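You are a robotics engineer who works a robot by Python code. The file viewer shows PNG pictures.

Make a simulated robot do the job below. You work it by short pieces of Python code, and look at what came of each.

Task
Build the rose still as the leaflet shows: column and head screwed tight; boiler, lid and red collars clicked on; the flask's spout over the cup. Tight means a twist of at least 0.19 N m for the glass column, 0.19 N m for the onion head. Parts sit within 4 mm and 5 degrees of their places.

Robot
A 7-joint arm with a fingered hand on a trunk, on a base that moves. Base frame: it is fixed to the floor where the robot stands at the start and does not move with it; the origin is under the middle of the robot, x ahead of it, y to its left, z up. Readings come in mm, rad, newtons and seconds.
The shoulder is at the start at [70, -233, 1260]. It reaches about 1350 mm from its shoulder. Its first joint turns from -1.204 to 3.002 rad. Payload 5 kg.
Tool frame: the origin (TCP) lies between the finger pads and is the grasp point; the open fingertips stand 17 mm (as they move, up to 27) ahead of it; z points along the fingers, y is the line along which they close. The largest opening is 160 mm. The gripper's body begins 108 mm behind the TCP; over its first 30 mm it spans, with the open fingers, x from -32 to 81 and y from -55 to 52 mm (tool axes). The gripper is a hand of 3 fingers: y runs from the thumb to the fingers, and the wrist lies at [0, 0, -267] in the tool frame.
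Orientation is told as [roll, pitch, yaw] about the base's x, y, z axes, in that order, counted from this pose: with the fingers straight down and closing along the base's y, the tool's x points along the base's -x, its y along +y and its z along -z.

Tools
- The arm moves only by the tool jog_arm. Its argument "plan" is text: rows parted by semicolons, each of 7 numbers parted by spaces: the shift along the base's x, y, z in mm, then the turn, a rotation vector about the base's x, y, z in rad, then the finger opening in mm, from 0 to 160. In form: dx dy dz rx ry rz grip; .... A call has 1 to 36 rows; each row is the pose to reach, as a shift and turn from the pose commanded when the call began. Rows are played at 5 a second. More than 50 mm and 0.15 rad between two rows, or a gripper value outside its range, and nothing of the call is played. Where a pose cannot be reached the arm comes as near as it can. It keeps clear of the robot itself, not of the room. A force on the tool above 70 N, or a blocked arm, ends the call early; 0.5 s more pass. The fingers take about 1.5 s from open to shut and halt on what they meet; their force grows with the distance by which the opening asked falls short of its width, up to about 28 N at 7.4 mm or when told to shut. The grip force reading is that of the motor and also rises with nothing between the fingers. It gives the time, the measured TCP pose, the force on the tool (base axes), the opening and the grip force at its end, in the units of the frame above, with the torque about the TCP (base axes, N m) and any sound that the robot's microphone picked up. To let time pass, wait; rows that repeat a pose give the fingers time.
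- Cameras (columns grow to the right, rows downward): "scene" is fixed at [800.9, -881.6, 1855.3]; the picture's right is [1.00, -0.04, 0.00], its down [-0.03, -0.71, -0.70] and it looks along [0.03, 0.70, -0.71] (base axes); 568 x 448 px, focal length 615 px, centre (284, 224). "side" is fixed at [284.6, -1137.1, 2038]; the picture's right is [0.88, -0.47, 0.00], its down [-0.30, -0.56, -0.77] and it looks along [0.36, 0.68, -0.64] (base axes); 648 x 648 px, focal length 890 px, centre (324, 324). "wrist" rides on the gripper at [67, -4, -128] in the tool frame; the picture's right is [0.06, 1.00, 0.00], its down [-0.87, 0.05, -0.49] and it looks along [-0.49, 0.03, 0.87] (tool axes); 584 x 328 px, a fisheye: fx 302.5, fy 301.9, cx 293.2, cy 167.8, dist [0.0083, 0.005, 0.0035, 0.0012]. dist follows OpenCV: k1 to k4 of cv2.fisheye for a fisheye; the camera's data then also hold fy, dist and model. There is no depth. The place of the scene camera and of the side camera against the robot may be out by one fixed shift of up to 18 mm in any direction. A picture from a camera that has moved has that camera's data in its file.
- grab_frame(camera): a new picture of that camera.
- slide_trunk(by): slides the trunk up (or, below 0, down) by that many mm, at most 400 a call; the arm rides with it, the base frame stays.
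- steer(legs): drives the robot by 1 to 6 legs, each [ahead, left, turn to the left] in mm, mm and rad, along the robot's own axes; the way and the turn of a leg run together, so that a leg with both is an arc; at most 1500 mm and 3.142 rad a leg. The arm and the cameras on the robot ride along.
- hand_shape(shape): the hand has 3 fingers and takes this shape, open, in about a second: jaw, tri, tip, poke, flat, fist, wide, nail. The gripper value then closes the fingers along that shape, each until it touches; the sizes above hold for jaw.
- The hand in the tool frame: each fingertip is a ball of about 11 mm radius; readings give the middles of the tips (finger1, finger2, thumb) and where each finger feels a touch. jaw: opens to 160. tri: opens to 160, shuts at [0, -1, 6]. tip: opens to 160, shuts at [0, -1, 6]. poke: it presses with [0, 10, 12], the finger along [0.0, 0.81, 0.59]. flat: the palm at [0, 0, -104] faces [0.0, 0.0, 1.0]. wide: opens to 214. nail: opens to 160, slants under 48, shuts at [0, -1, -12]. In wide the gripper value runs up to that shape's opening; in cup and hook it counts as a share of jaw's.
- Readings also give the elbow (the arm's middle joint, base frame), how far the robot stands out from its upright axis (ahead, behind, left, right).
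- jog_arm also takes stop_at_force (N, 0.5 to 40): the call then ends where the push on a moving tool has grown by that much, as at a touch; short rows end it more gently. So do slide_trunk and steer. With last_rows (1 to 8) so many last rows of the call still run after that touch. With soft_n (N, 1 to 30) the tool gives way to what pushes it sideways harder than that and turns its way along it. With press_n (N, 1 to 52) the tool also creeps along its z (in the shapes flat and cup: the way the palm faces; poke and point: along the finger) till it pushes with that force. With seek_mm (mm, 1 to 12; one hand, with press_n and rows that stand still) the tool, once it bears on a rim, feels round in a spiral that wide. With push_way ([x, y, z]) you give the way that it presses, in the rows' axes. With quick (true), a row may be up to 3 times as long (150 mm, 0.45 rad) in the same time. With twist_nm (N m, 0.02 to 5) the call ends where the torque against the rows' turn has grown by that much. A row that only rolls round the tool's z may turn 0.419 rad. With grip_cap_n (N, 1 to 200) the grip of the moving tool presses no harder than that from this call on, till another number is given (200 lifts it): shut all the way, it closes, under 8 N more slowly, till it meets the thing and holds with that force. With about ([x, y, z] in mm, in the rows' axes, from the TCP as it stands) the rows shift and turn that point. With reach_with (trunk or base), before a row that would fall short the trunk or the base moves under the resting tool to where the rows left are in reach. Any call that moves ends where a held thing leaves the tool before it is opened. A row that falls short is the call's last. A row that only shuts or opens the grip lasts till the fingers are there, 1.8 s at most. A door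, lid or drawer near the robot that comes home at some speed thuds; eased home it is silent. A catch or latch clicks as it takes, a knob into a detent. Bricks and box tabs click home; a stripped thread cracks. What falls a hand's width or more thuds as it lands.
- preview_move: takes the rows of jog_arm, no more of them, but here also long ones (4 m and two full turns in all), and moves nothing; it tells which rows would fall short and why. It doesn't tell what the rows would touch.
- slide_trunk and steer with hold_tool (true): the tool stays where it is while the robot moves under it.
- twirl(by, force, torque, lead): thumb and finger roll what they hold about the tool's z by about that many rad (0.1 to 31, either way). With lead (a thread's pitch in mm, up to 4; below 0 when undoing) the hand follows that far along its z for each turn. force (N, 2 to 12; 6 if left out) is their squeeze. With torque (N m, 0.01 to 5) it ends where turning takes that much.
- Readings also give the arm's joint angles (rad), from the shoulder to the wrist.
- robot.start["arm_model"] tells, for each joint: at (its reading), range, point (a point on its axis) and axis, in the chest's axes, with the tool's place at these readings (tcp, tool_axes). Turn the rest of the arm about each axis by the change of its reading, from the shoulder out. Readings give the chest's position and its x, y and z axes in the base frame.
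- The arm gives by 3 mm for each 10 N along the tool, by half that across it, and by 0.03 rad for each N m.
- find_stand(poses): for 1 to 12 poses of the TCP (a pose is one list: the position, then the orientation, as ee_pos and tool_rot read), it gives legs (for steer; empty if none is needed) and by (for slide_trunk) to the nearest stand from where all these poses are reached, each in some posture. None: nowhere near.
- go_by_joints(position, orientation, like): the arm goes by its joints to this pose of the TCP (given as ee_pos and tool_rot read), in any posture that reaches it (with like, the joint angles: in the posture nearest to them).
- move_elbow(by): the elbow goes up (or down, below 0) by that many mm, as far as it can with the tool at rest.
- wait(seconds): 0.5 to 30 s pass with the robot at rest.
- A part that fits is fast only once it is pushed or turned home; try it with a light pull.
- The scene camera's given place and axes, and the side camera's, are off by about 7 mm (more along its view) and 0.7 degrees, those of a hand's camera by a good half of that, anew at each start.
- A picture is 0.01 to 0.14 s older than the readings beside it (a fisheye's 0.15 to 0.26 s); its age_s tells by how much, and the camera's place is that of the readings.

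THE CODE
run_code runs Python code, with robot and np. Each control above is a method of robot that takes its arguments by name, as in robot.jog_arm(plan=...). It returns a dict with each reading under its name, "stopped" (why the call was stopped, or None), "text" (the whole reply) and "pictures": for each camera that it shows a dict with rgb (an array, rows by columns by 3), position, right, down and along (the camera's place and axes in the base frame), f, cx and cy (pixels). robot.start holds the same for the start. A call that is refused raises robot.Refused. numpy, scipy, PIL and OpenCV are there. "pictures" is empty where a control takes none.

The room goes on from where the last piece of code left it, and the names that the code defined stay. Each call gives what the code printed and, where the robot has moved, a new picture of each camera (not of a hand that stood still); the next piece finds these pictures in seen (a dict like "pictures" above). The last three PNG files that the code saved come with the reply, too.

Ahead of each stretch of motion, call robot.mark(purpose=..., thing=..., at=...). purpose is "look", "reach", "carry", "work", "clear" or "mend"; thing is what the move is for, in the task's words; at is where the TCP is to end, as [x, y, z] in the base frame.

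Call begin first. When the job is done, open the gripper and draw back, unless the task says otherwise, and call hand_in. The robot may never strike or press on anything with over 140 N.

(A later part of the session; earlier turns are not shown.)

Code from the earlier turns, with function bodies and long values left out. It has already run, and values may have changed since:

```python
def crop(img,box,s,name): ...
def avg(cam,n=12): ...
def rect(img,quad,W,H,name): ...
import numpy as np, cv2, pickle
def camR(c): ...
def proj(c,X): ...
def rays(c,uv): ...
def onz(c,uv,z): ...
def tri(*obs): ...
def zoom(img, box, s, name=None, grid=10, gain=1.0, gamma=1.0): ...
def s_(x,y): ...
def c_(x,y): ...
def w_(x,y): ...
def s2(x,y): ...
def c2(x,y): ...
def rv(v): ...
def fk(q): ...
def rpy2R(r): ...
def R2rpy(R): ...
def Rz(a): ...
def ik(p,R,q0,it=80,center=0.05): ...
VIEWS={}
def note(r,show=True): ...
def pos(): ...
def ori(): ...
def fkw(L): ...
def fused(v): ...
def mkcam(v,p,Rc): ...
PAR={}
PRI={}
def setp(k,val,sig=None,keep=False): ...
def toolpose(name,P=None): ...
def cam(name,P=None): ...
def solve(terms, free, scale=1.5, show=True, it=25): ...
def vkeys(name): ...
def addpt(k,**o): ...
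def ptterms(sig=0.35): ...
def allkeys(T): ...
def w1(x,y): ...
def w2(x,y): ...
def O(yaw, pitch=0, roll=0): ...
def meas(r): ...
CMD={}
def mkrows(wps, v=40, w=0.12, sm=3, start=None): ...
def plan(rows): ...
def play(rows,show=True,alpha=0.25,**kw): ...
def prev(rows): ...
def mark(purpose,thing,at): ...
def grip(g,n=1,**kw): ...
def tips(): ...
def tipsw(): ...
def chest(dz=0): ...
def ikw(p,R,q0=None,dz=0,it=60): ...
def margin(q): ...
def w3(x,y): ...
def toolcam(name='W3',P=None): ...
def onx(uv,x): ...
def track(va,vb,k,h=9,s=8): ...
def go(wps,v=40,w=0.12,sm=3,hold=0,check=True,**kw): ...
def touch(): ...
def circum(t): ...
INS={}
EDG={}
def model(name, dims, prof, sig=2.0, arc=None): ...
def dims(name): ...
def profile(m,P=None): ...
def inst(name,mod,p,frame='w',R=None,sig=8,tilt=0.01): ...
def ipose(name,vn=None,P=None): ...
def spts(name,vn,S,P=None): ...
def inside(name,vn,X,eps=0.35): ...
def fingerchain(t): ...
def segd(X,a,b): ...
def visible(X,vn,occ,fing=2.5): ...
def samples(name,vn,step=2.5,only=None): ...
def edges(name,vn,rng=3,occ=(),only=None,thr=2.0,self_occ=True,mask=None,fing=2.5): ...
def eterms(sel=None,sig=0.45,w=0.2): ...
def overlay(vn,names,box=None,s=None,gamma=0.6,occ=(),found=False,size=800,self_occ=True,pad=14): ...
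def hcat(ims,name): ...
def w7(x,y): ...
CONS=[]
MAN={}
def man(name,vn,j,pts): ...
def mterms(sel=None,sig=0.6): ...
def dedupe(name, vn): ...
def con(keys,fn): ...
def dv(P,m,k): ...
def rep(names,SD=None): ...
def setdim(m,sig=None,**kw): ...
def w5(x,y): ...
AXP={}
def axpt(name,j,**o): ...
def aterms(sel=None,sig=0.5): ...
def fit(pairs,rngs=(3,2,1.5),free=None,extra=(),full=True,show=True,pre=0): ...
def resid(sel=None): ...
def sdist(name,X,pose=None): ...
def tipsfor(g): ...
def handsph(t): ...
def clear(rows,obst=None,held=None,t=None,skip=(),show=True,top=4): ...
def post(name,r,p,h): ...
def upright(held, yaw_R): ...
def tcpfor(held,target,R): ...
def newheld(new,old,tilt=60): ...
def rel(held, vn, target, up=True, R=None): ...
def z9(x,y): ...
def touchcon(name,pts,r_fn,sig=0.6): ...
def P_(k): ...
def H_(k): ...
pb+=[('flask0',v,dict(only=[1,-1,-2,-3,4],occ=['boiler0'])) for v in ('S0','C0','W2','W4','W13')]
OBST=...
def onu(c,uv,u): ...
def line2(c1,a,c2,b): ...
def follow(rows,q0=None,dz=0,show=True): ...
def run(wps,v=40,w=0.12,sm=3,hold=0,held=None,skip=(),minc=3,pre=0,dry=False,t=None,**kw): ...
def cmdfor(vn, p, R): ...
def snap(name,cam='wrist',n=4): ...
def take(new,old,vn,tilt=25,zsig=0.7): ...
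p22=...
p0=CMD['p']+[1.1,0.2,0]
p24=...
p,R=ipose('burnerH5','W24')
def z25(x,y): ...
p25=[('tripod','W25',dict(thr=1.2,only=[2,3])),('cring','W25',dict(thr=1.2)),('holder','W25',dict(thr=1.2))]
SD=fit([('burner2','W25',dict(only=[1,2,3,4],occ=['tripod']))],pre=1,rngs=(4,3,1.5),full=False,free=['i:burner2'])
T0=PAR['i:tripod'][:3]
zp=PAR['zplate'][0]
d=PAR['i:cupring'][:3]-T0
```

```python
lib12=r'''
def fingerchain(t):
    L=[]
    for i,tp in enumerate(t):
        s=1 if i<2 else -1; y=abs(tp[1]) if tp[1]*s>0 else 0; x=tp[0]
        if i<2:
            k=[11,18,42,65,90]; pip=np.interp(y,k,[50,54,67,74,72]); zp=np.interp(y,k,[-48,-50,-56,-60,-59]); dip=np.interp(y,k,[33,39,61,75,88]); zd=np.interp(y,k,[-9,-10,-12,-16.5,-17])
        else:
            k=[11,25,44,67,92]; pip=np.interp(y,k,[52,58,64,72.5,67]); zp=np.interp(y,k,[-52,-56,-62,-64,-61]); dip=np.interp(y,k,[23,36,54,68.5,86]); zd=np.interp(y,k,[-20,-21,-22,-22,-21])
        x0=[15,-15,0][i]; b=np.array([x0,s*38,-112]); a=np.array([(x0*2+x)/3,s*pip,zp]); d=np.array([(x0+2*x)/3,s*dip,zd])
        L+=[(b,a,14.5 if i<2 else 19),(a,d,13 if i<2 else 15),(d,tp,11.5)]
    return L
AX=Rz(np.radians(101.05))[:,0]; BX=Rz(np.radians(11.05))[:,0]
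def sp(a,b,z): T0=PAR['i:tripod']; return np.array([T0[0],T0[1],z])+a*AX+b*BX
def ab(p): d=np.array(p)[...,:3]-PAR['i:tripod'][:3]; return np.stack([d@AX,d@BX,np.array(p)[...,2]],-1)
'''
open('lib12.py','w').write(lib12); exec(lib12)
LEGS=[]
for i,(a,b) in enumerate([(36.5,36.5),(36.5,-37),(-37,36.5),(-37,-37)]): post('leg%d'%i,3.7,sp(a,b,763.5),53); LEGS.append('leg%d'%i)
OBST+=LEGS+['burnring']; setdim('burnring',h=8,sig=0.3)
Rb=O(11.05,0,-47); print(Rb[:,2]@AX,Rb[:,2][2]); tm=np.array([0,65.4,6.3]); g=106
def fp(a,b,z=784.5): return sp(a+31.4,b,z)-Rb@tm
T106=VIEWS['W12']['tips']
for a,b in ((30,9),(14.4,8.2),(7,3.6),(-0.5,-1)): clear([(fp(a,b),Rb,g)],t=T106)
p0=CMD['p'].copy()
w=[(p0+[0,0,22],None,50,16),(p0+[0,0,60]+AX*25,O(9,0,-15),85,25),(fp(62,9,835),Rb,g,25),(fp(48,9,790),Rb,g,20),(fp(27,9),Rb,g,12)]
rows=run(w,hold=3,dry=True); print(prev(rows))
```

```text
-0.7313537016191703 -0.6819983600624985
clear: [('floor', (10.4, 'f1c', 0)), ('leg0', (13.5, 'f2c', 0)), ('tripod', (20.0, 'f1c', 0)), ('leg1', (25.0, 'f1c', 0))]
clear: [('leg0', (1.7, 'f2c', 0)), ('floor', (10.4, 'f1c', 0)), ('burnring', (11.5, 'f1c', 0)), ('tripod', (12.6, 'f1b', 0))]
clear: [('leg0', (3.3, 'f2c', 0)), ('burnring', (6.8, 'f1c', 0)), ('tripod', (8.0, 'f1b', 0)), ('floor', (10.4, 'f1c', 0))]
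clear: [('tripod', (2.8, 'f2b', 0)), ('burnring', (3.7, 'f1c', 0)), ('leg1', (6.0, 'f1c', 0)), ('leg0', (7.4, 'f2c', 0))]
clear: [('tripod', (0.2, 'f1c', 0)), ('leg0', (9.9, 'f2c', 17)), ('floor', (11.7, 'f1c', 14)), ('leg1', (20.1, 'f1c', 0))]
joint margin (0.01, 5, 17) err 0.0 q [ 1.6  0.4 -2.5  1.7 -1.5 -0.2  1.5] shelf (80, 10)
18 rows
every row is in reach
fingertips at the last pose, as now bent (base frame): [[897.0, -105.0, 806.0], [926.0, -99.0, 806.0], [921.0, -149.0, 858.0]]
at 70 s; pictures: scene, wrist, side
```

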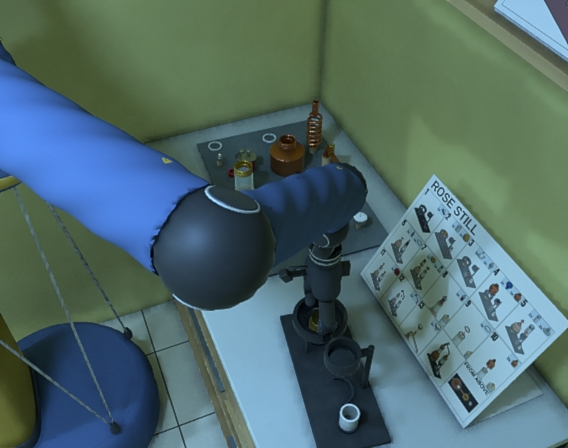

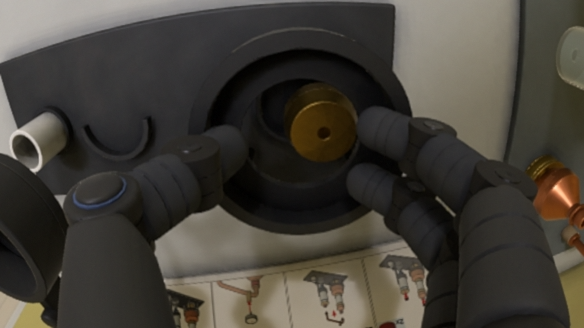

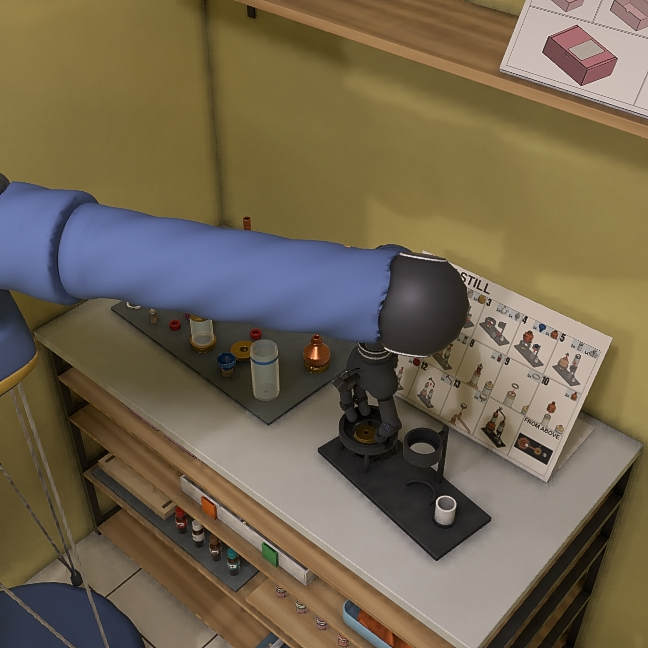

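```python
Rb=O(11.05,0,-48)
w=[(p0+[0,0,22],None,50,16),(p0+[0,0,60]+AX*25,O(9,0,-15),85,25),(fp(62,9,835),Rb,g,25),(fp(48,9,790),Rb,g,20),(fp(27,9),Rb,g,12)]
rows=mkrows(w+[(fp(-3,-1),Rb,g,12)]); t=prev(rows); print(t)
if t.startswith('every'):
    mark('mend','burner',fp(-0.5,-1))
    run(w,hold=3,minc=0); snap('W26'); print(ab(tipsw()))
    hcat([overlay('W26',['burner2','tripod'],size=900,pad=20,gamma=0.5)],'a.png')
```

```text
every row is in reach
fingertips at the last pose, as now bent (base frame): [[893.0, -136.0, 806.0], [922.0, -130.0, 806.0], [916.0, -180.0, 860.0]]
clear: [('tripod', (0.2, 'f1c', 0)), ('leg0', (9.9, 'f2c', 17)), ('floor', (11.7, 'f1c', 14)), ('leg1', (20.1, 'f1c', 0))]
joint margin (0.0, 5, 12) err 0.0 q [ 1.6  0.4 -2.5  1.7 -1.5 -0.1  1.5] shelf (78, 10)
t 73.4 pos [916.1, -119.7, 836.9] rot [-0.833, -0.004, 0.197] F [0.0, -0.4, 0.5] T [0.01, -0.01, 0.01] w 105.5 gf 0.1  
    mean force: [0.12, -0.12, -0.08] | joints allow a turn about the tool's z of: [1.396, -4.538]
    meas-cmd [ 1.2  0.7 -0.4] [ 5. -3.  4.] q [1.621, 0.363, -2.562, 1.728, -1.438, -0.148, 1.559] elbow uvz [ 791. -399. 1431.]
[[ 56.8  -5.  785.2]
 [ 57.6  26.3 785.2]
 [-27.   10.7 881.4]]
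at 73 s; pictures: scene, wrist, side, a.png
```

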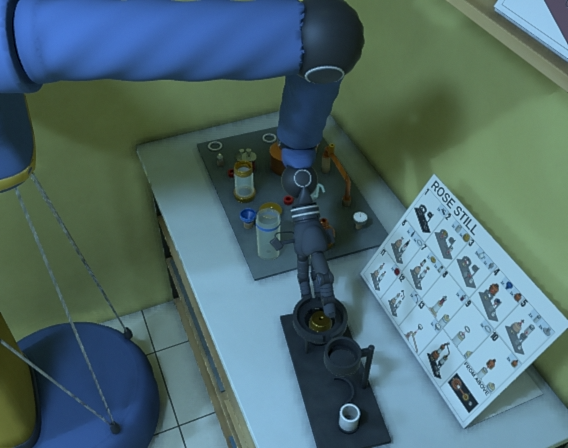

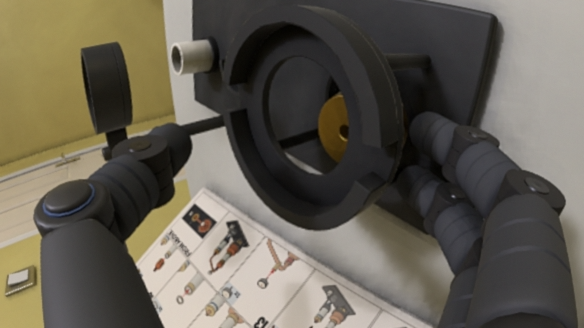

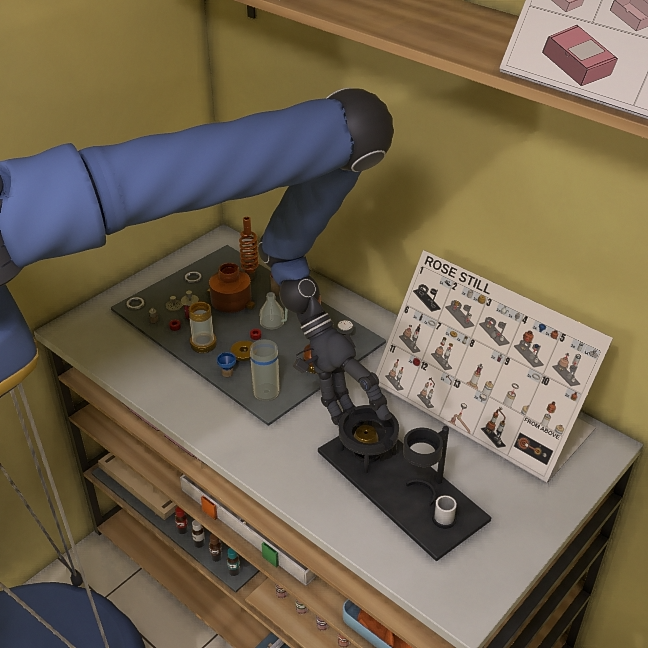

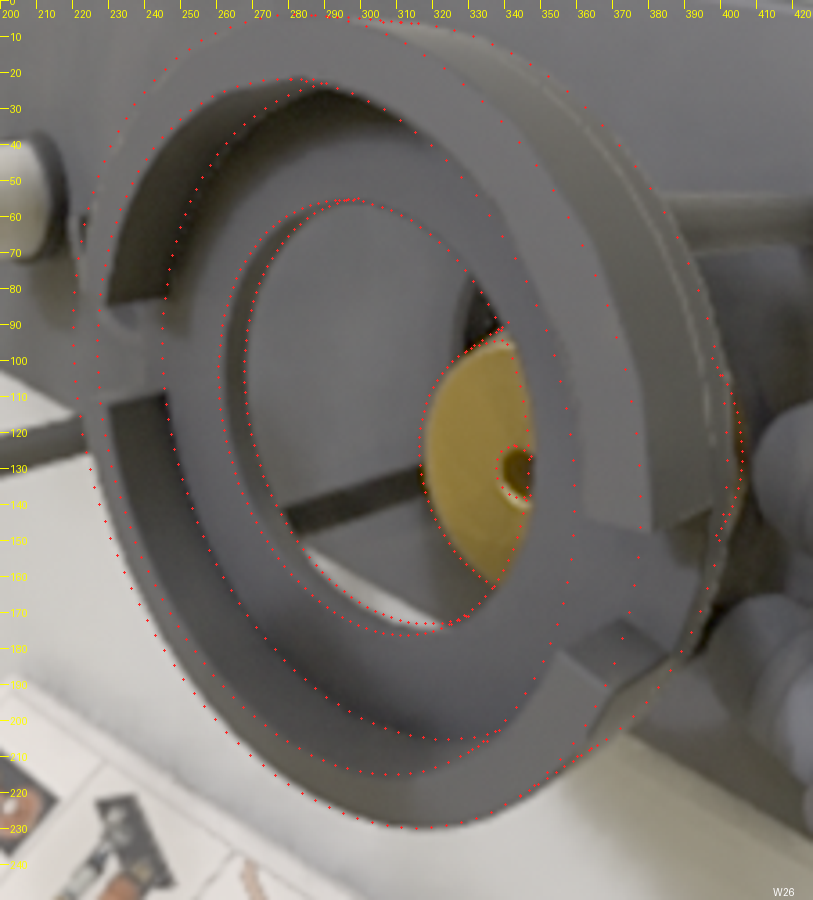

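```python
p26=[('tripod','W26',dict(thr=1.2)),('holder','W26',dict(thr=1.2))]
SD=fit(p26,rngs=(3,2,1.5)); rep(['tripod','holder']); print(PAR['v:W26'],PAR['hand'])
tp,tR=toolpose('W26'); print(ab(tp+VIEWS['W26']['tips']@tR.T))
def c26(a,b): return cmdfor('W26',fp(a,b),Rb)[0]
R=CMD['R']
rows=mkrows([(c26(17,8.4),R,g,5),(c26(14.4,8.0),R,g,2.5),(c26(-1.5,-1.2),R,g,2.2)],sm=1); rows+=[rows[-1]]*3
r=play(rows,stop_at_force=4); snap('W27'); snap('S6','side',8); snap('C6','scene',8); print(ab(tipsw()))
inst('burner','burner',PAR['i:burnring'][:3],tilt=100)
hcat([overlay('W27',['burner'],size=600,pad=40,gamma=0.5,occ=['tripod']),overlay('S6',['burner'],size=600,pad=25,gamma=0.5,occ=['tripod']),overlay('C6',['burner'],size=600,pad=25,gamma=0.5,occ=['tripod'])],'a.png')
```

```text
rms 0.87 n 9477 it 3
tripod [ 909.8 -141.   833.8   -0.     0. ]  {'r': 56.6, 'ri': 48.4, 'rl': 31.9, 'h': 18.0, 'd': 12.9}
holder [ 936.6 -278.1  907.5    0.    -0. ]  {'r': 33.7, 'ri': 28.6, 'rl': 23.2, 'h': 27.9, 't': 1.0}
[ 0.2 -0.6  0.1 -0.4 -0.5 -0.5] [-1.8 -3.8  6.  -1.2 -8.1 -1.9]
[[ 55.5  -5.  784.6]
 [ 56.3  26.3 784.6]
 [-28.3  10.7 880.9]]
t 76.8 pos [907.7, -149.9, 838.9] rot [-0.833, -0.004, 0.199] F [-0.7, 0.0, -0.4] T [0.01, 0.03, -0.03] w 105.0 gf 0.0  
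    mean force: [-0.06, 0.44, 0.01] | joints allow a turn about the tool's z of: [1.396, -4.538]
    meas-cmd [-1.2 -0.1  0.6] [ 5. -3.  6.] q [1.611, 0.415, -2.56, 1.752, -1.445, -0.199, 1.557] elbow uvz [ 781. -425. 1436.]
[[ 28.7 -19.2 787.2]
 [ 29.2  11.2 788.5]
 [-55.1  -3.3 883.4]]
at 77 s; pictures: scene, wrist, side, a.png
```

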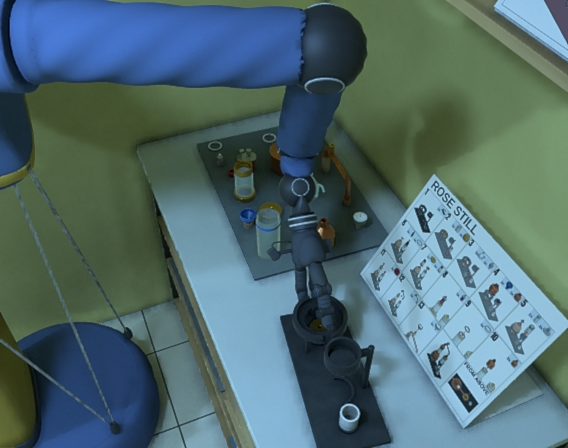

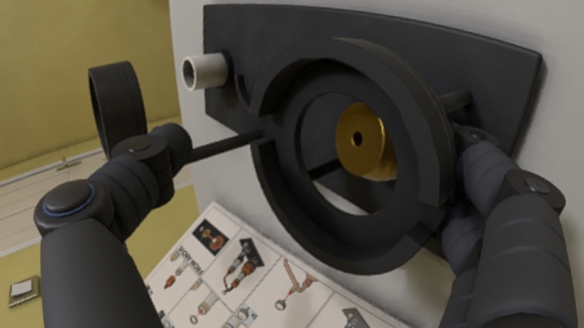

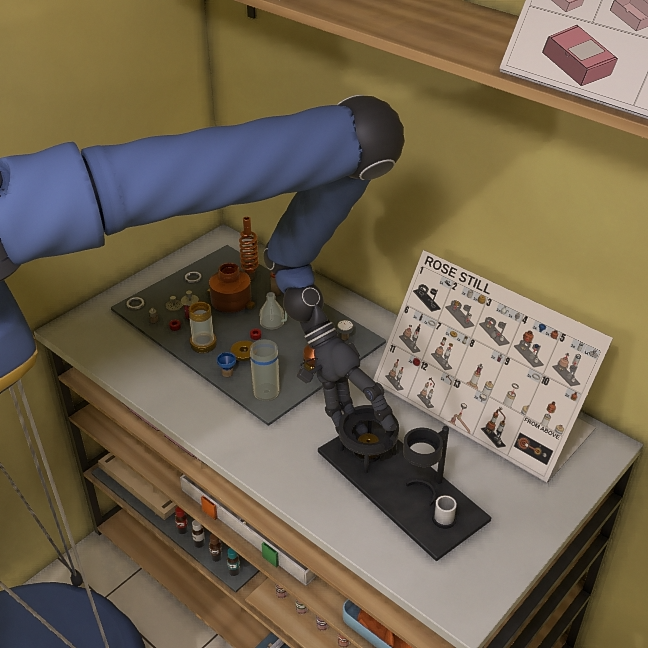

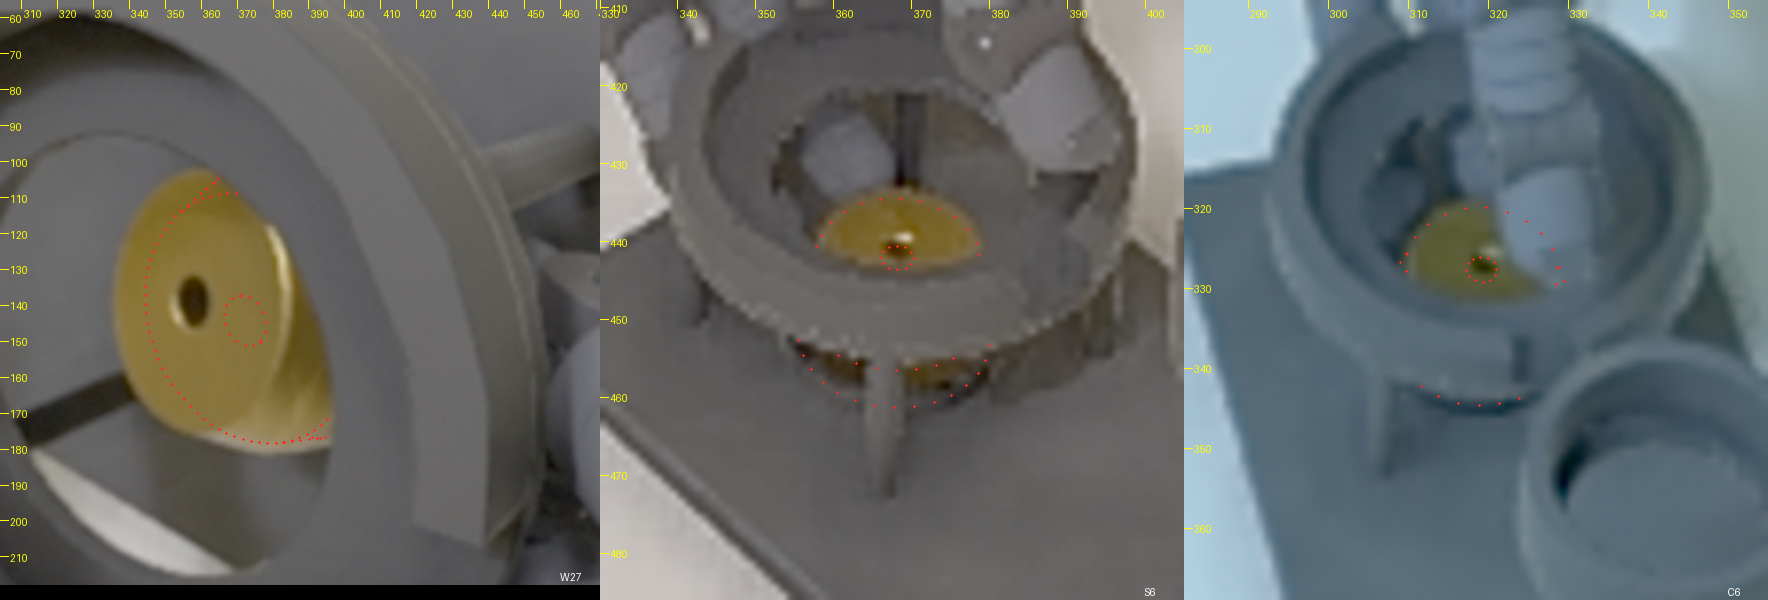

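```python
fit([('tripod','W27',dict(thr=1.2)),('holder','W27',dict(thr=1.2))],rngs=(3,2,1.5),full=False,free=['v:W27'])
inst('burner3','burner',sp(1.5,0,767.5),tilt=200); PAR['i:burner3'][3:]=[150,30]; PRI['i:burner3'][0][3:]=[150,30]
def z27(x,y): return (304+x/3.58,55+y/3.58)
axpt('burner3',3,W27=z27(193,301),S6=(330+(898-600)/7.8,409+246/7.8),C6=(282+(1482-1184)/8.0,294+264/8.0))
man('burner3','W27',3,[z27(114,300),z27(200,169),z27(287,300),z27(190,437)])
pp_=[('burner3',v,dict(only=[1,2,3,4],occ=['tripod'])) for v in ('W27','S6')]
SD=fit(pp_,pre=3,rngs=(3,1.5),full=False,free=['i:burner3']); rep(['burner3'],SD)
p,R=ipose('burner3'); print(ab(p),np.degrees([R[:,2]@AX,R[:,2]@BX])); tp,tR=toolpose('W27'); print(ab(tp+VIEWS['W27']['tips']@tR.T))
hcat([overlay('W27',['burner3'],size=500,pad=20,gamma=0.5,occ=['tripod'])],'a.png')
```

```text
rms 1.06 n 583 it 3
rms 1.02 n 137 it 3
burner3 [ 910.5 -138.1  772.9  304.6  -95.6] [0.4 0.3 0.4 7.4 9.4] {'rb': 23.7, 'r': 23.9, 'h1': 13.6, 'rt': 19.9, 'h': 28.0, 'rh': 4.0}
[  2.8   1.2 772.9] [-15.8  -8.6]
[[ 28.4 -17.1 786.5]
 [ 28.8  13.2 787.8]
 [-55.5  -1.4 882.8]]
at 77 s; pictures: a.png
```

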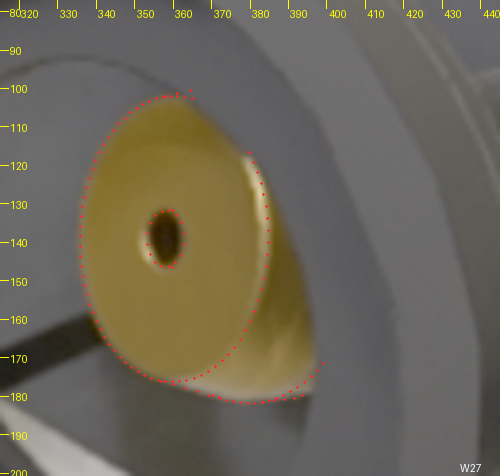

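```python
p0=CMD['p'].copy(); d=-0.9*AX-0.43*BX
rows=[(p0+d*s+[0,0,-z],CMD['R'],g) for s,z in ((0,1.5),(0.3,3),(1,3.8),(1.8,4),(2.6,4),(3.2,4))]
r=play(rows,stop_at_force=3); print(ab(tipsw()))
r=go([(CMD['p']-d*8,None,None,4)],sm=1,hold=3,check=False)
snap('W28'); snap('S7','side',8); snap('C7','scene',8)
fit([('tripod','W28',dict(thr=1.2)),('holder','W28',dict(thr=1.2))],rngs=(3,2,1.5),full=False,free=['v:W28'])
hcat([overlay('W28',['burner'],size=600,pad=40,gamma=0.5,occ=['tripod']),overlay('S7',['burner'],size=500,pad=15,gamma=0.5,occ=['tripod']),overlay('C7',['burner'],size=500,pad=15,gamma=0.5,occ=['tripod'])],'a.png')
```

```text
t 78.5 pos [909.3, -151.7, 833.9] rot [-0.829, -0.008, 0.198] F [-0.5, 1.8, 1.5] T [0.12, 0.0, 0.0] w 106.3 gf 0.0  
    touch: [-, [-11.2, 61.1, 11.9], -] | joints allow a turn about the tool's z of: [1.396, -4.538]
    meas-cmd [ 1.2  1.1 -0.4] [10. -6.  5.] q [1.606, 0.421, -2.56, 1.749, -1.438, -0.206, 1.555] elbow uvz [ 780. -426. 1430.]
[[ 26.9 -17.7 782.3]
 [ 28.4  13.1 782.6]
 [-57.4  -2.3 878.2]]
t 79.6 pos [910.3, -145.3, 834.0] rot [-0.836, -0.004, 0.197] F [-0.6, 0.0, 0.3] T [-0.03, 0.02, 0.01] w 105.5 gf 0.0  
    mean force: [-0.02, 0.14, 0.03] | joints allow a turn about the tool's z of: [1.396, -4.538]
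    meas-cmd [ 0.2 -0.2 -0.3] [ 2. -4.  4.] q [1.6, 0.408, -2.555, 1.737, -1.445, -0.197, 1.553] elbow uvz [ 781. -420. 1430.]
rms 1.11 n 587 it 3
at 80 s; pictures: scene, wrist, side, a.png
```

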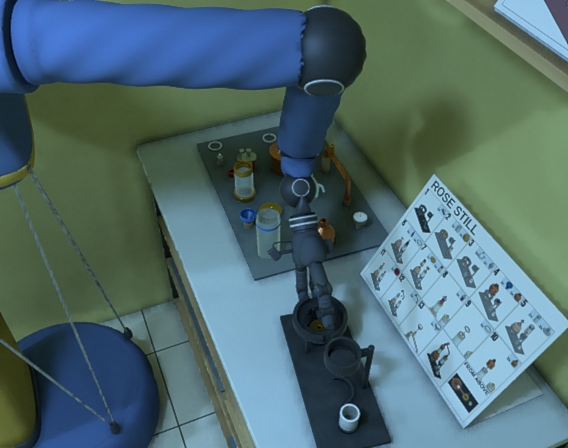

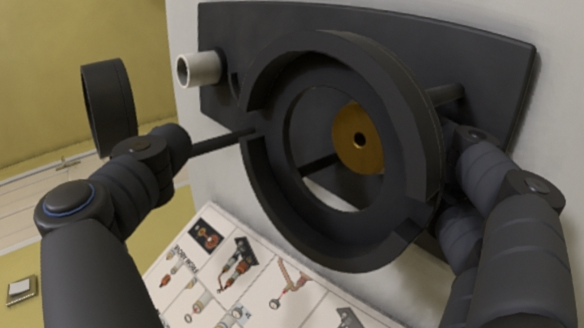

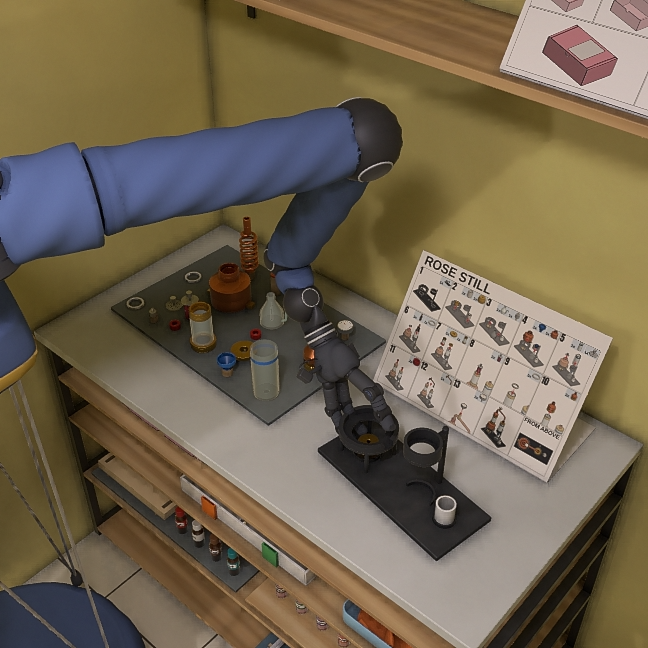

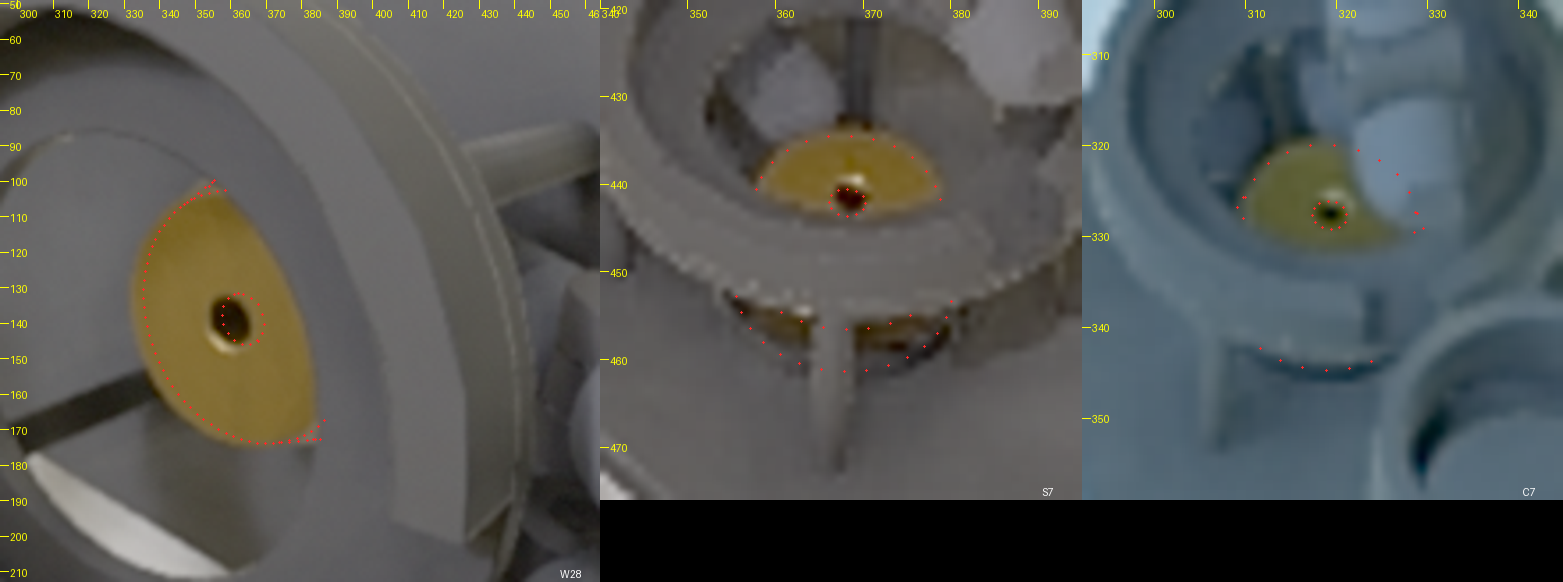

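```python
inst('burner','burner',PAR['i:burnring'][:3]+[0,-0.5,1.5],tilt=100)
pp_=[('burner',v,dict(only=[2,3,4],occ=['tripod'])) for v in ('W28','S7','C7')]
SD=fit(pp_,rngs=(3,2,1.5),full=False,free=['i:burner']); rep(['burner'],SD)
p,R=ipose('burner'); print(ab(p),np.degrees([R[:,2]@AX,R[:,2]@BX]),'top',ab(p+R[:,2]*28),PAR['zplate'])
hcat([overlay('W28',['burner'],size=400,pad=20,gamma=0.5,occ=['tripod'])],'a.png')
```

```text
rms 0.9 n 124 it 3
burner [ 910.4 -141.8  764.9   -1.3   -7.8] [ 0.4  0.4  0.3 14.8 16.1] {'rb': 23.7, 'r': 23.9, 'h1': 13.6, 'rt': 19.9, 'h': 28.0, 'rh': 4.0}
[ -0.9   0.4 764.9] [ 0.2 -0.4] top [ -0.8   0.2 792.9] [762.8]
at 80 s; pictures: a.png
```

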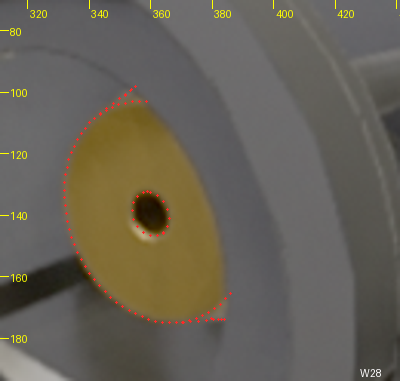

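```python
con(['i:burner','zplate'],lambda P:(P['i:burner'][2]-P['zplate'][0])/0.2)
for n in ('burner2','burner3'):
    for D in (EDG,MAN,AXP):
        for k in [k for k in D if k[0]==n]: del D[k]
OBST.append('burner')
p0=CMD['p'].copy()
Rf=O(20,38); N0=PAR['i:flask0'][:3]+[0,0,71]; so=N0-Rf[:,2]*125; print(so)
mark('clear','burner',p0+AX*60+[0,0,80])
w=[(p0+AX*28+[0,0,4],None,None,14),(p0+AX*55+[0,0,60],None,None,30),([885,20,965],O(14,10,-22),None,40),([860,200,960],O(18,30,-4),None,40),(so,Rf,None,30)]
rows=mkrows(w); k=7
clear(rows,t=T106); follow(rows); print(prev(rows),len(rows))
mark('reach','flask',N0)
play(rows); r=note(robot.hand_shape(shape='tip')); print(tips()); CMD['g']=160
snap('W29'); zoom(VIEWS['W29']['f32'],(0,0,584,328),2.5,'a.png',grid=20,gamma=0.7)
```

```text
[846.2 280.9 932.1]
clear: [('burnring', (4.2, 'f1c', 0)), ('burner', (4.4, 'f1c', 0)), ('leg1', (6.7, 'f1c', 0)), ('leg0', (7.2, 'f2c', 0))]
joint margin (0.01, 5, 3) err 0.0 q [ 1.6  0.4 -2.1  2.1 -1.2 -0.9  1.7] shelf (78, 4)
every row is in reach
fingertips at the last pose, as now bent (base frame): [[818.0, 337.0, 917.0], [839.0, 345.0, 936.0], [872.0, 220.0, 927.0]] 18
t 83.7 pos [846.7, 278.4, 930.1] rot [0.004, -0.665, 0.347] F [-0.8, -0.1, -0.2] T [-0.03, 0.0, -0.01] w 105.6 gf 0.0  
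    joints allow a turn about the tool's z of: [1.396, -4.887]
    meas-cmd [ 0.5 -2.5 -2. ] [ 4. -1.  0.] q [1.649, 0.335, -2.192, 2.119, -1.14, -0.892, 1.773] elbow uvz [ 799. -371. 1461.]
t 84.6 pos [846.7, 278.3, 930.1] rot [0.004, -0.665, 0.347] F [0.4, 0.5, -0.1] T [0.0, -0.02, -0.03] w 158.9 gf 0.0  
[[ 14.6  90.2   5.8]
 [-14.7  91.7   6.3]
 [ -1.  -90.8   4.9]]
at 85 s; pictures: scene, wrist, side, a.png
```

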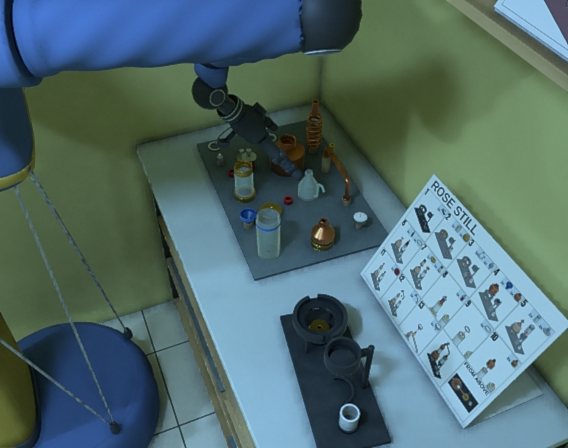

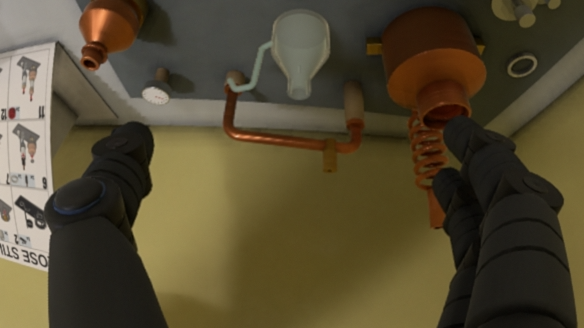

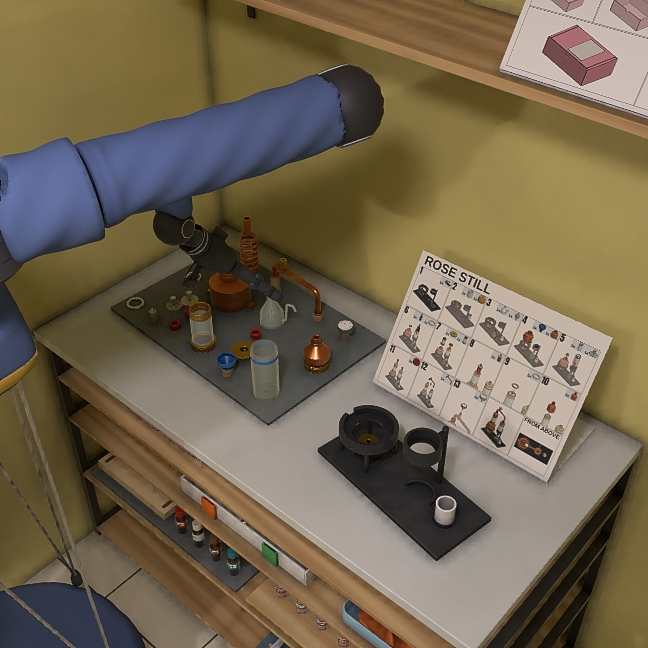

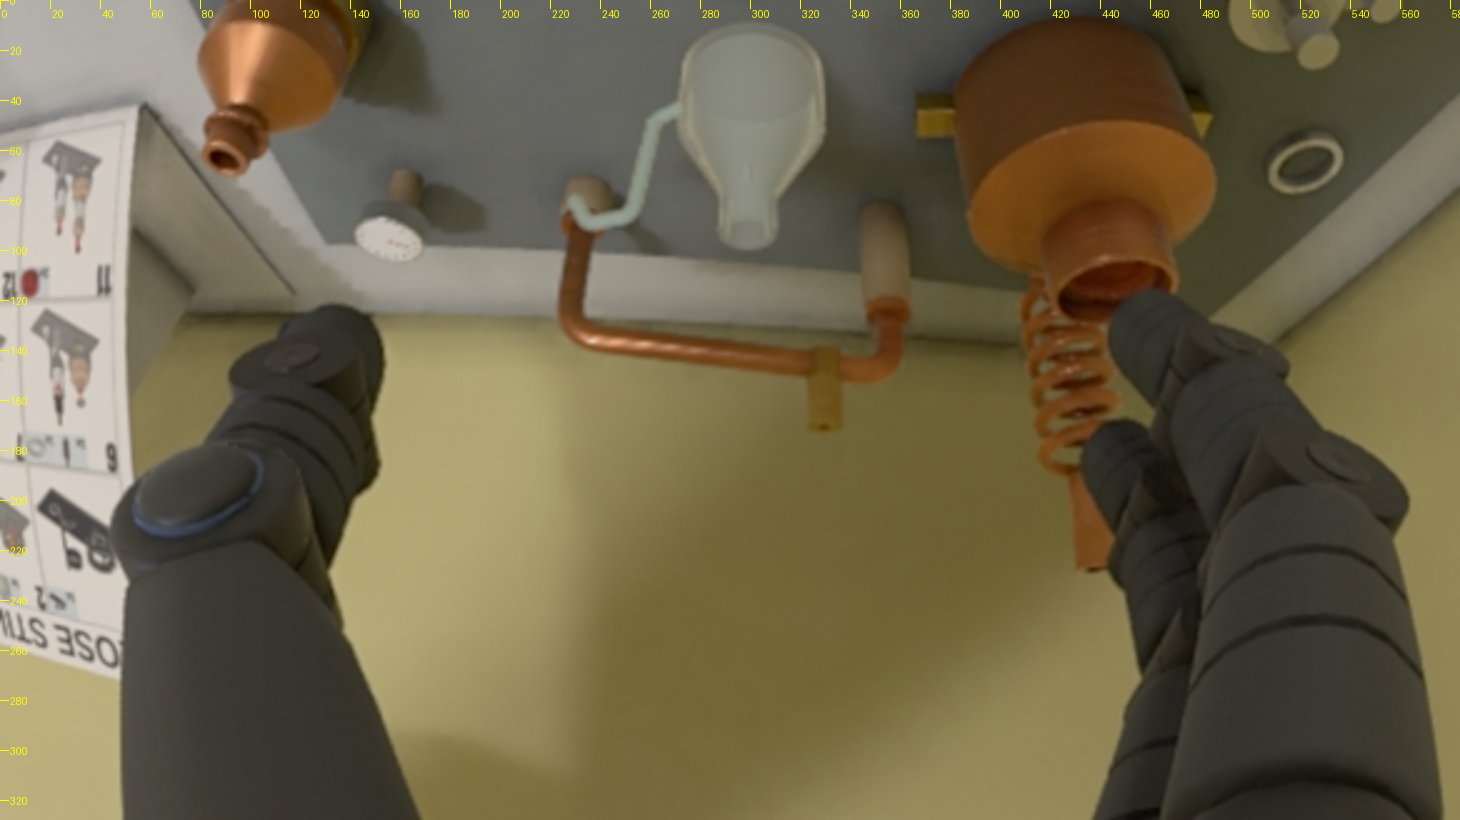

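```python
addpt('spout tip',W29=w3(574,201)); addpt('spout top',W29=w3(634,216)); addpt('spout foot',W29=w3(654,121))
addpt('socket',W29=w3(825,426)); addpt('thermo',W29=w3(389,241)); addpt('head',W29=w3(224,156)); addpt('ring2',W29=w3(1305,166)); addpt('basket',W29=w3(1318,50)); addpt('mat far R',W29=w3(325,244))
p29=[('flask0','W29',dict(only=[1,-1,-2,-3,4])),('boiler0','W29',dict(only=[1,2,3,4,5]))]
CONS[:]=[c for c in CONS if 'i:boiler0' not in c[0]]; con(['i:boiler0','zmat'],lambda P:(P['i:boiler0'][2]-P['zmat'][0]-1.5)/1.0)
SD=fit(p29+[p for p in pb if p[0]!='burner0'],rngs=(3,2,1.5)); rep(['flask0','boiler0','tripod','holder'],SD); print(PAR['v:W29'],PAR['hand'],PAR['zmat'],PAR['zplate'])
F0=PAR['i:flask0'][:3]
for k in ('spout tip','spout top','spout foot'): d=PAR['p:'+k]-F0; print(k,d,np.degrees(np.arctan2(d[1],d[0])),np.hypot(*d[:2]))
hcat([overlay('W29',['flask0'],size=600,pad=10),overlay('W29',['boiler0'],size=600,pad=20)],'a.png')
d=PAR['p:spout top']-F0; post('spout',3,PAR['p:spout top']-[0,0,46],49); post('spout2',3,PAR['p:spout tip']-[0,0,2],8); OBST+=['spout','spout2']
N0=F0+[0,0,dv(PAR,'flask','h')-7.5]
TT=lambda g:np.array([[0,g/2+11,6],[-24,g/2+14,6],[0,-g/2-11,5.]])
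for yaw in (0,10,20,30):
    for pit in (32,38,44):
        R=O(yaw,pit); Rq=O(yaw-21.4,pit); print(yaw,pit,clear([(N0-R[:,2]*5.5,R,32)],show=False,skip=['flask0'])[:3],clear([(np.r_[PAR['i:holder'][:2],N0[2]+2]-Rq[:,2]*5.5,Rq,32)],show=False)[:2])
```

```text
rms 0.89 n 10975 it 3
flask0 [918.7 307.  761.5  -0.   -0. ] [0.4 0.3 0.5 0.  0. ] {'rb': 27.5, 'r': 27.2, 'h1': 27.3, 'rn': 9.4, 'h2': 62.3, 'h': 77.4, 'ri': 6.0}
boiler0 [868.2 422.8 763.6   0.   -0. ] [0.4 0.3 0.5 0.  0. ] {'r': 47.5, 'h1': 54.5, 'rn': 23.7, 'h2': 67.3, 'h': 90.8, 'ri': 20.5}
tripod [ 909.7 -141.   833.5   -0.     0. ] [0.3 0.3 0.4 0.  0. ] {'r': 56.6, 'ri': 48.4, 'rl': 32.0, 'h': 17.9, 'd': 12.7}
holder [ 936.5 -277.9  907.4    0.    -0. ] [0.4 0.3 0.4 0.  0. ] {'r': 33.7, 'ri': 28.5, 'rl': 23.2, 'h': 27.9, 't': 0.9}
[-0.   0.6  1.  -0.1  1.3  0.3] [-2.  -3.7  6.3 -1.1 -7.8 -1.6] [761.7] [762.9]
spout tip [ 34.7 -54.3  55.2] -57.41105736360364 64.41166651208712
spout top [ 23.1 -33.8  64.2] -55.62097707466504 40.95259131198266
spout foot [ 18.9 -31.7  20.2] -59.273416877819095 36.90335010514549
0 32 [('spout', (10.6, 'thc', 0)), ('boiler0', (20.1, 'f1b', 0)), ('o_column', (26.7, 'cam', 0))] [('holder', (5.8, 'thb', 0)), ('post', (13.9, 'f2c', 0))]
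0 38 [('spout', (10.6, 'thc', 0)), ('o_column', (11.8, 'cam', 0)), ('boiler0', (18.7, 'f1b', 0))] [('holder', (8.5, 'thb', 0)), ('tripod', (14.4, 'f1b', 0))]
0 44 [('o_column', (-3.3, 'cam', 0)), ('spout', (10.6, 'thc', 0)), ('boiler0', (17.5, 'f1b', 0))] [('holder', (10.0, 'f2b', 0)), ('tripod', (11.8, 'f1b', 0))]
10 32 [('spout', (6.3, 'thc', 0)), ('boiler0', (21.4, 'f1b', 0)), ('o_column', (26.7, 'cam', 0))] [('holder', (5.8, 'thb', 0)), ('tripod', (17.2, 'f1b', 0))]
10 38 [('spout', (6.3, 'thc', 0)), ('o_column', (12.0, 'cam', 0)), ('boiler0', (20.1, 'f1b', 0))] [('holder', (8.5, 'thb', 0)), ('tripod', (15.6, 'f1b', 0))]
10 44 [('o_column', (-2.9, 'cam', 0)), ('spout', (6.4, 'thc', 0)), ('boiler0', (19.0, 'f1b', 0))] [('holder', (10.0, 'f2b', 0)), ('tripod', (13.4, 'f1b', 0))]
20 32 [('spout', (2.8, 'thc', 0)), ('boiler0', (24.8, 'f1b', 0)), ('spout2', (25.8, 'thc', 0))] [('holder', (5.8, 'thb', 0)), ('tripod', (19.7, 'f1b', 0))]
20 38 [('spout', (2.8, 'thc', 0)), ('o_column', (19.3, 'cam', 0)), ('boiler0', (23.7, 'f1b', 0))] [('holder', (8.5, 'thb', 0)), ('tripod', (18.7, 'f1b', 0))]
20 44 [('spout', (2.8, 'thc', 0)), ('o_column', (8.3, 'cam', 0)), ('boiler0', (22.8, 'f1b', 0))] [('holder', (10.0, 'f2b', 0)), ('tripod', (17.7, 'f1b', 0))]
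30 32 [('spout', (0.7, 'thc', 0)), ('spout2', (24.1, 'thc', 0)), ('boiler0', (30.0, 'f1b', 0))] [('holder', (5.8, 'thb', 0)), ('tripod', (24.2, 'f1b', 0))]
30 38 [('spout', (0.7, 'thc', 0)), ('spout2', (24.0, 'thc', 0)), ('boiler0', (29.2, 'f1b', 0))] [('holder', (8.5, 'thb', 0)), ('tripod', (24.0, 'f1b', 0))]
30 44 [('spout', (0.7, 'thc', 0)), ('spout2', (23.9, 'thc', 0)), ('boiler0', (28.5, 'f1b', 0))] [('holder', (10.0, 'f2b', 0)), ('tripod', (23.5, 'f1b', 0))]
at 85 s; pictures: a.png
```

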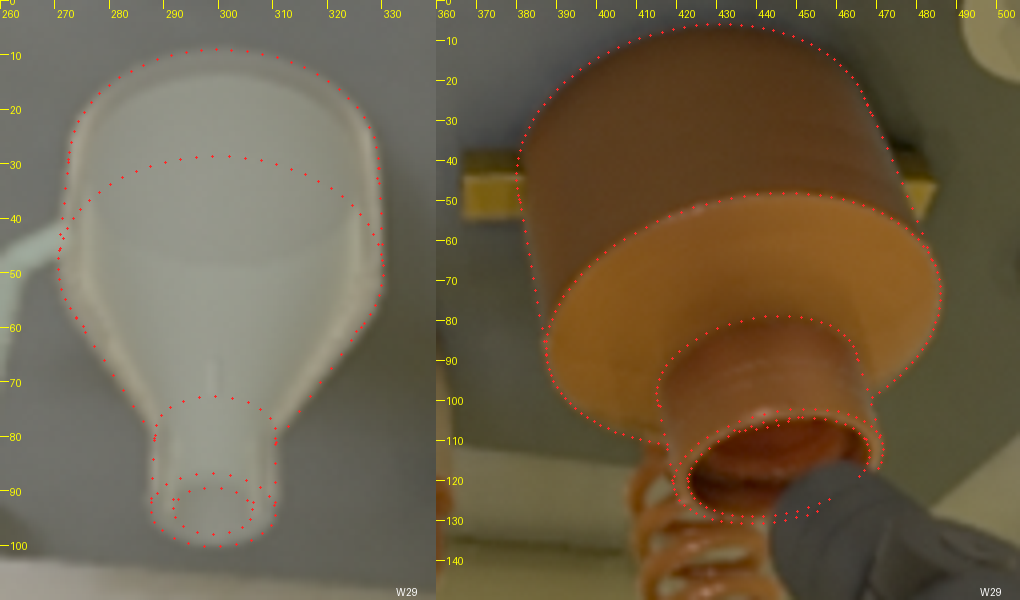

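```python
Rf=O(5,37); tcp=N0-Rf[:,2]*5.5; p,R=cmdfor('W29',tcp,Rf)
run([(p-Rf[:,2]*75,R,60,14),(p-Rf[:,2]*42,R,34,10)],hold=4); print(tips()); snap('W30')
SD=fit([('flask0','W30',dict(only=[1,-1,-2,-3,4])),('boiler0','W30',dict(only=[1,2,3,4,5]))],rngs=(3,2,1.5)); rep(['flask0'],SD); print(PAR['v:W30'])
overlay('W30',['flask0'],box=(0,0,584,328),s=2.5,gamma=0.7).save('a.png')
```

```text
clear: [('flask0', (28.0, 'thc', 8)), ('boiler0', (35.8, 'f1b', 12)), ('o_column', (47.1, 'cam', 8)), ('spout', (47.4, 'thc', 8))]
joint margin (0.19, 5, 4) err 0.0 q [ 1.5  0.2 -2.1  1.9 -1.3 -0.8  2. ] shelf (67, 4)
t 87.7 pos [890.7, 305.7, 869.5] rot [0.004, -0.649, 0.089] F [0.4, -0.1, 0.0] T [0.04, 0.01, -0.01] w 36.4 gf 3.1  
    mean force: [-0.17, -0.15, -0.21] | joints allow a turn about the tool's z of: [1.047, -5.061]
    meas-cmd [ 1.7 -0.8 -0.7] [ 7. -3.  4.] q [1.555, 0.223, -2.176, 1.876, -1.244, -0.806, 1.995] elbow uvz [ 812. -309. 1411.]
[[ 15.1  26.2   5.5]
 [-14.2  26.7   5.5]
 [ -0.2 -31.    4.6]]
rms 0.89 n 11353 it 3
flask0 [918.8 307.  761.6  -0.   -0. ] [0.4 0.3 0.5 0.  0. ] {'rb': 27.4, 'r': 27.1, 'h1': 28.1, 'rn': 9.5, 'h2': 61.5, 'h': 77.2, 'ri': 6.0}
[-1.  -0.   0.4  0.5  0.4  0.4]
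at 88 s; pictures: scene, wrist, side, a.png
```

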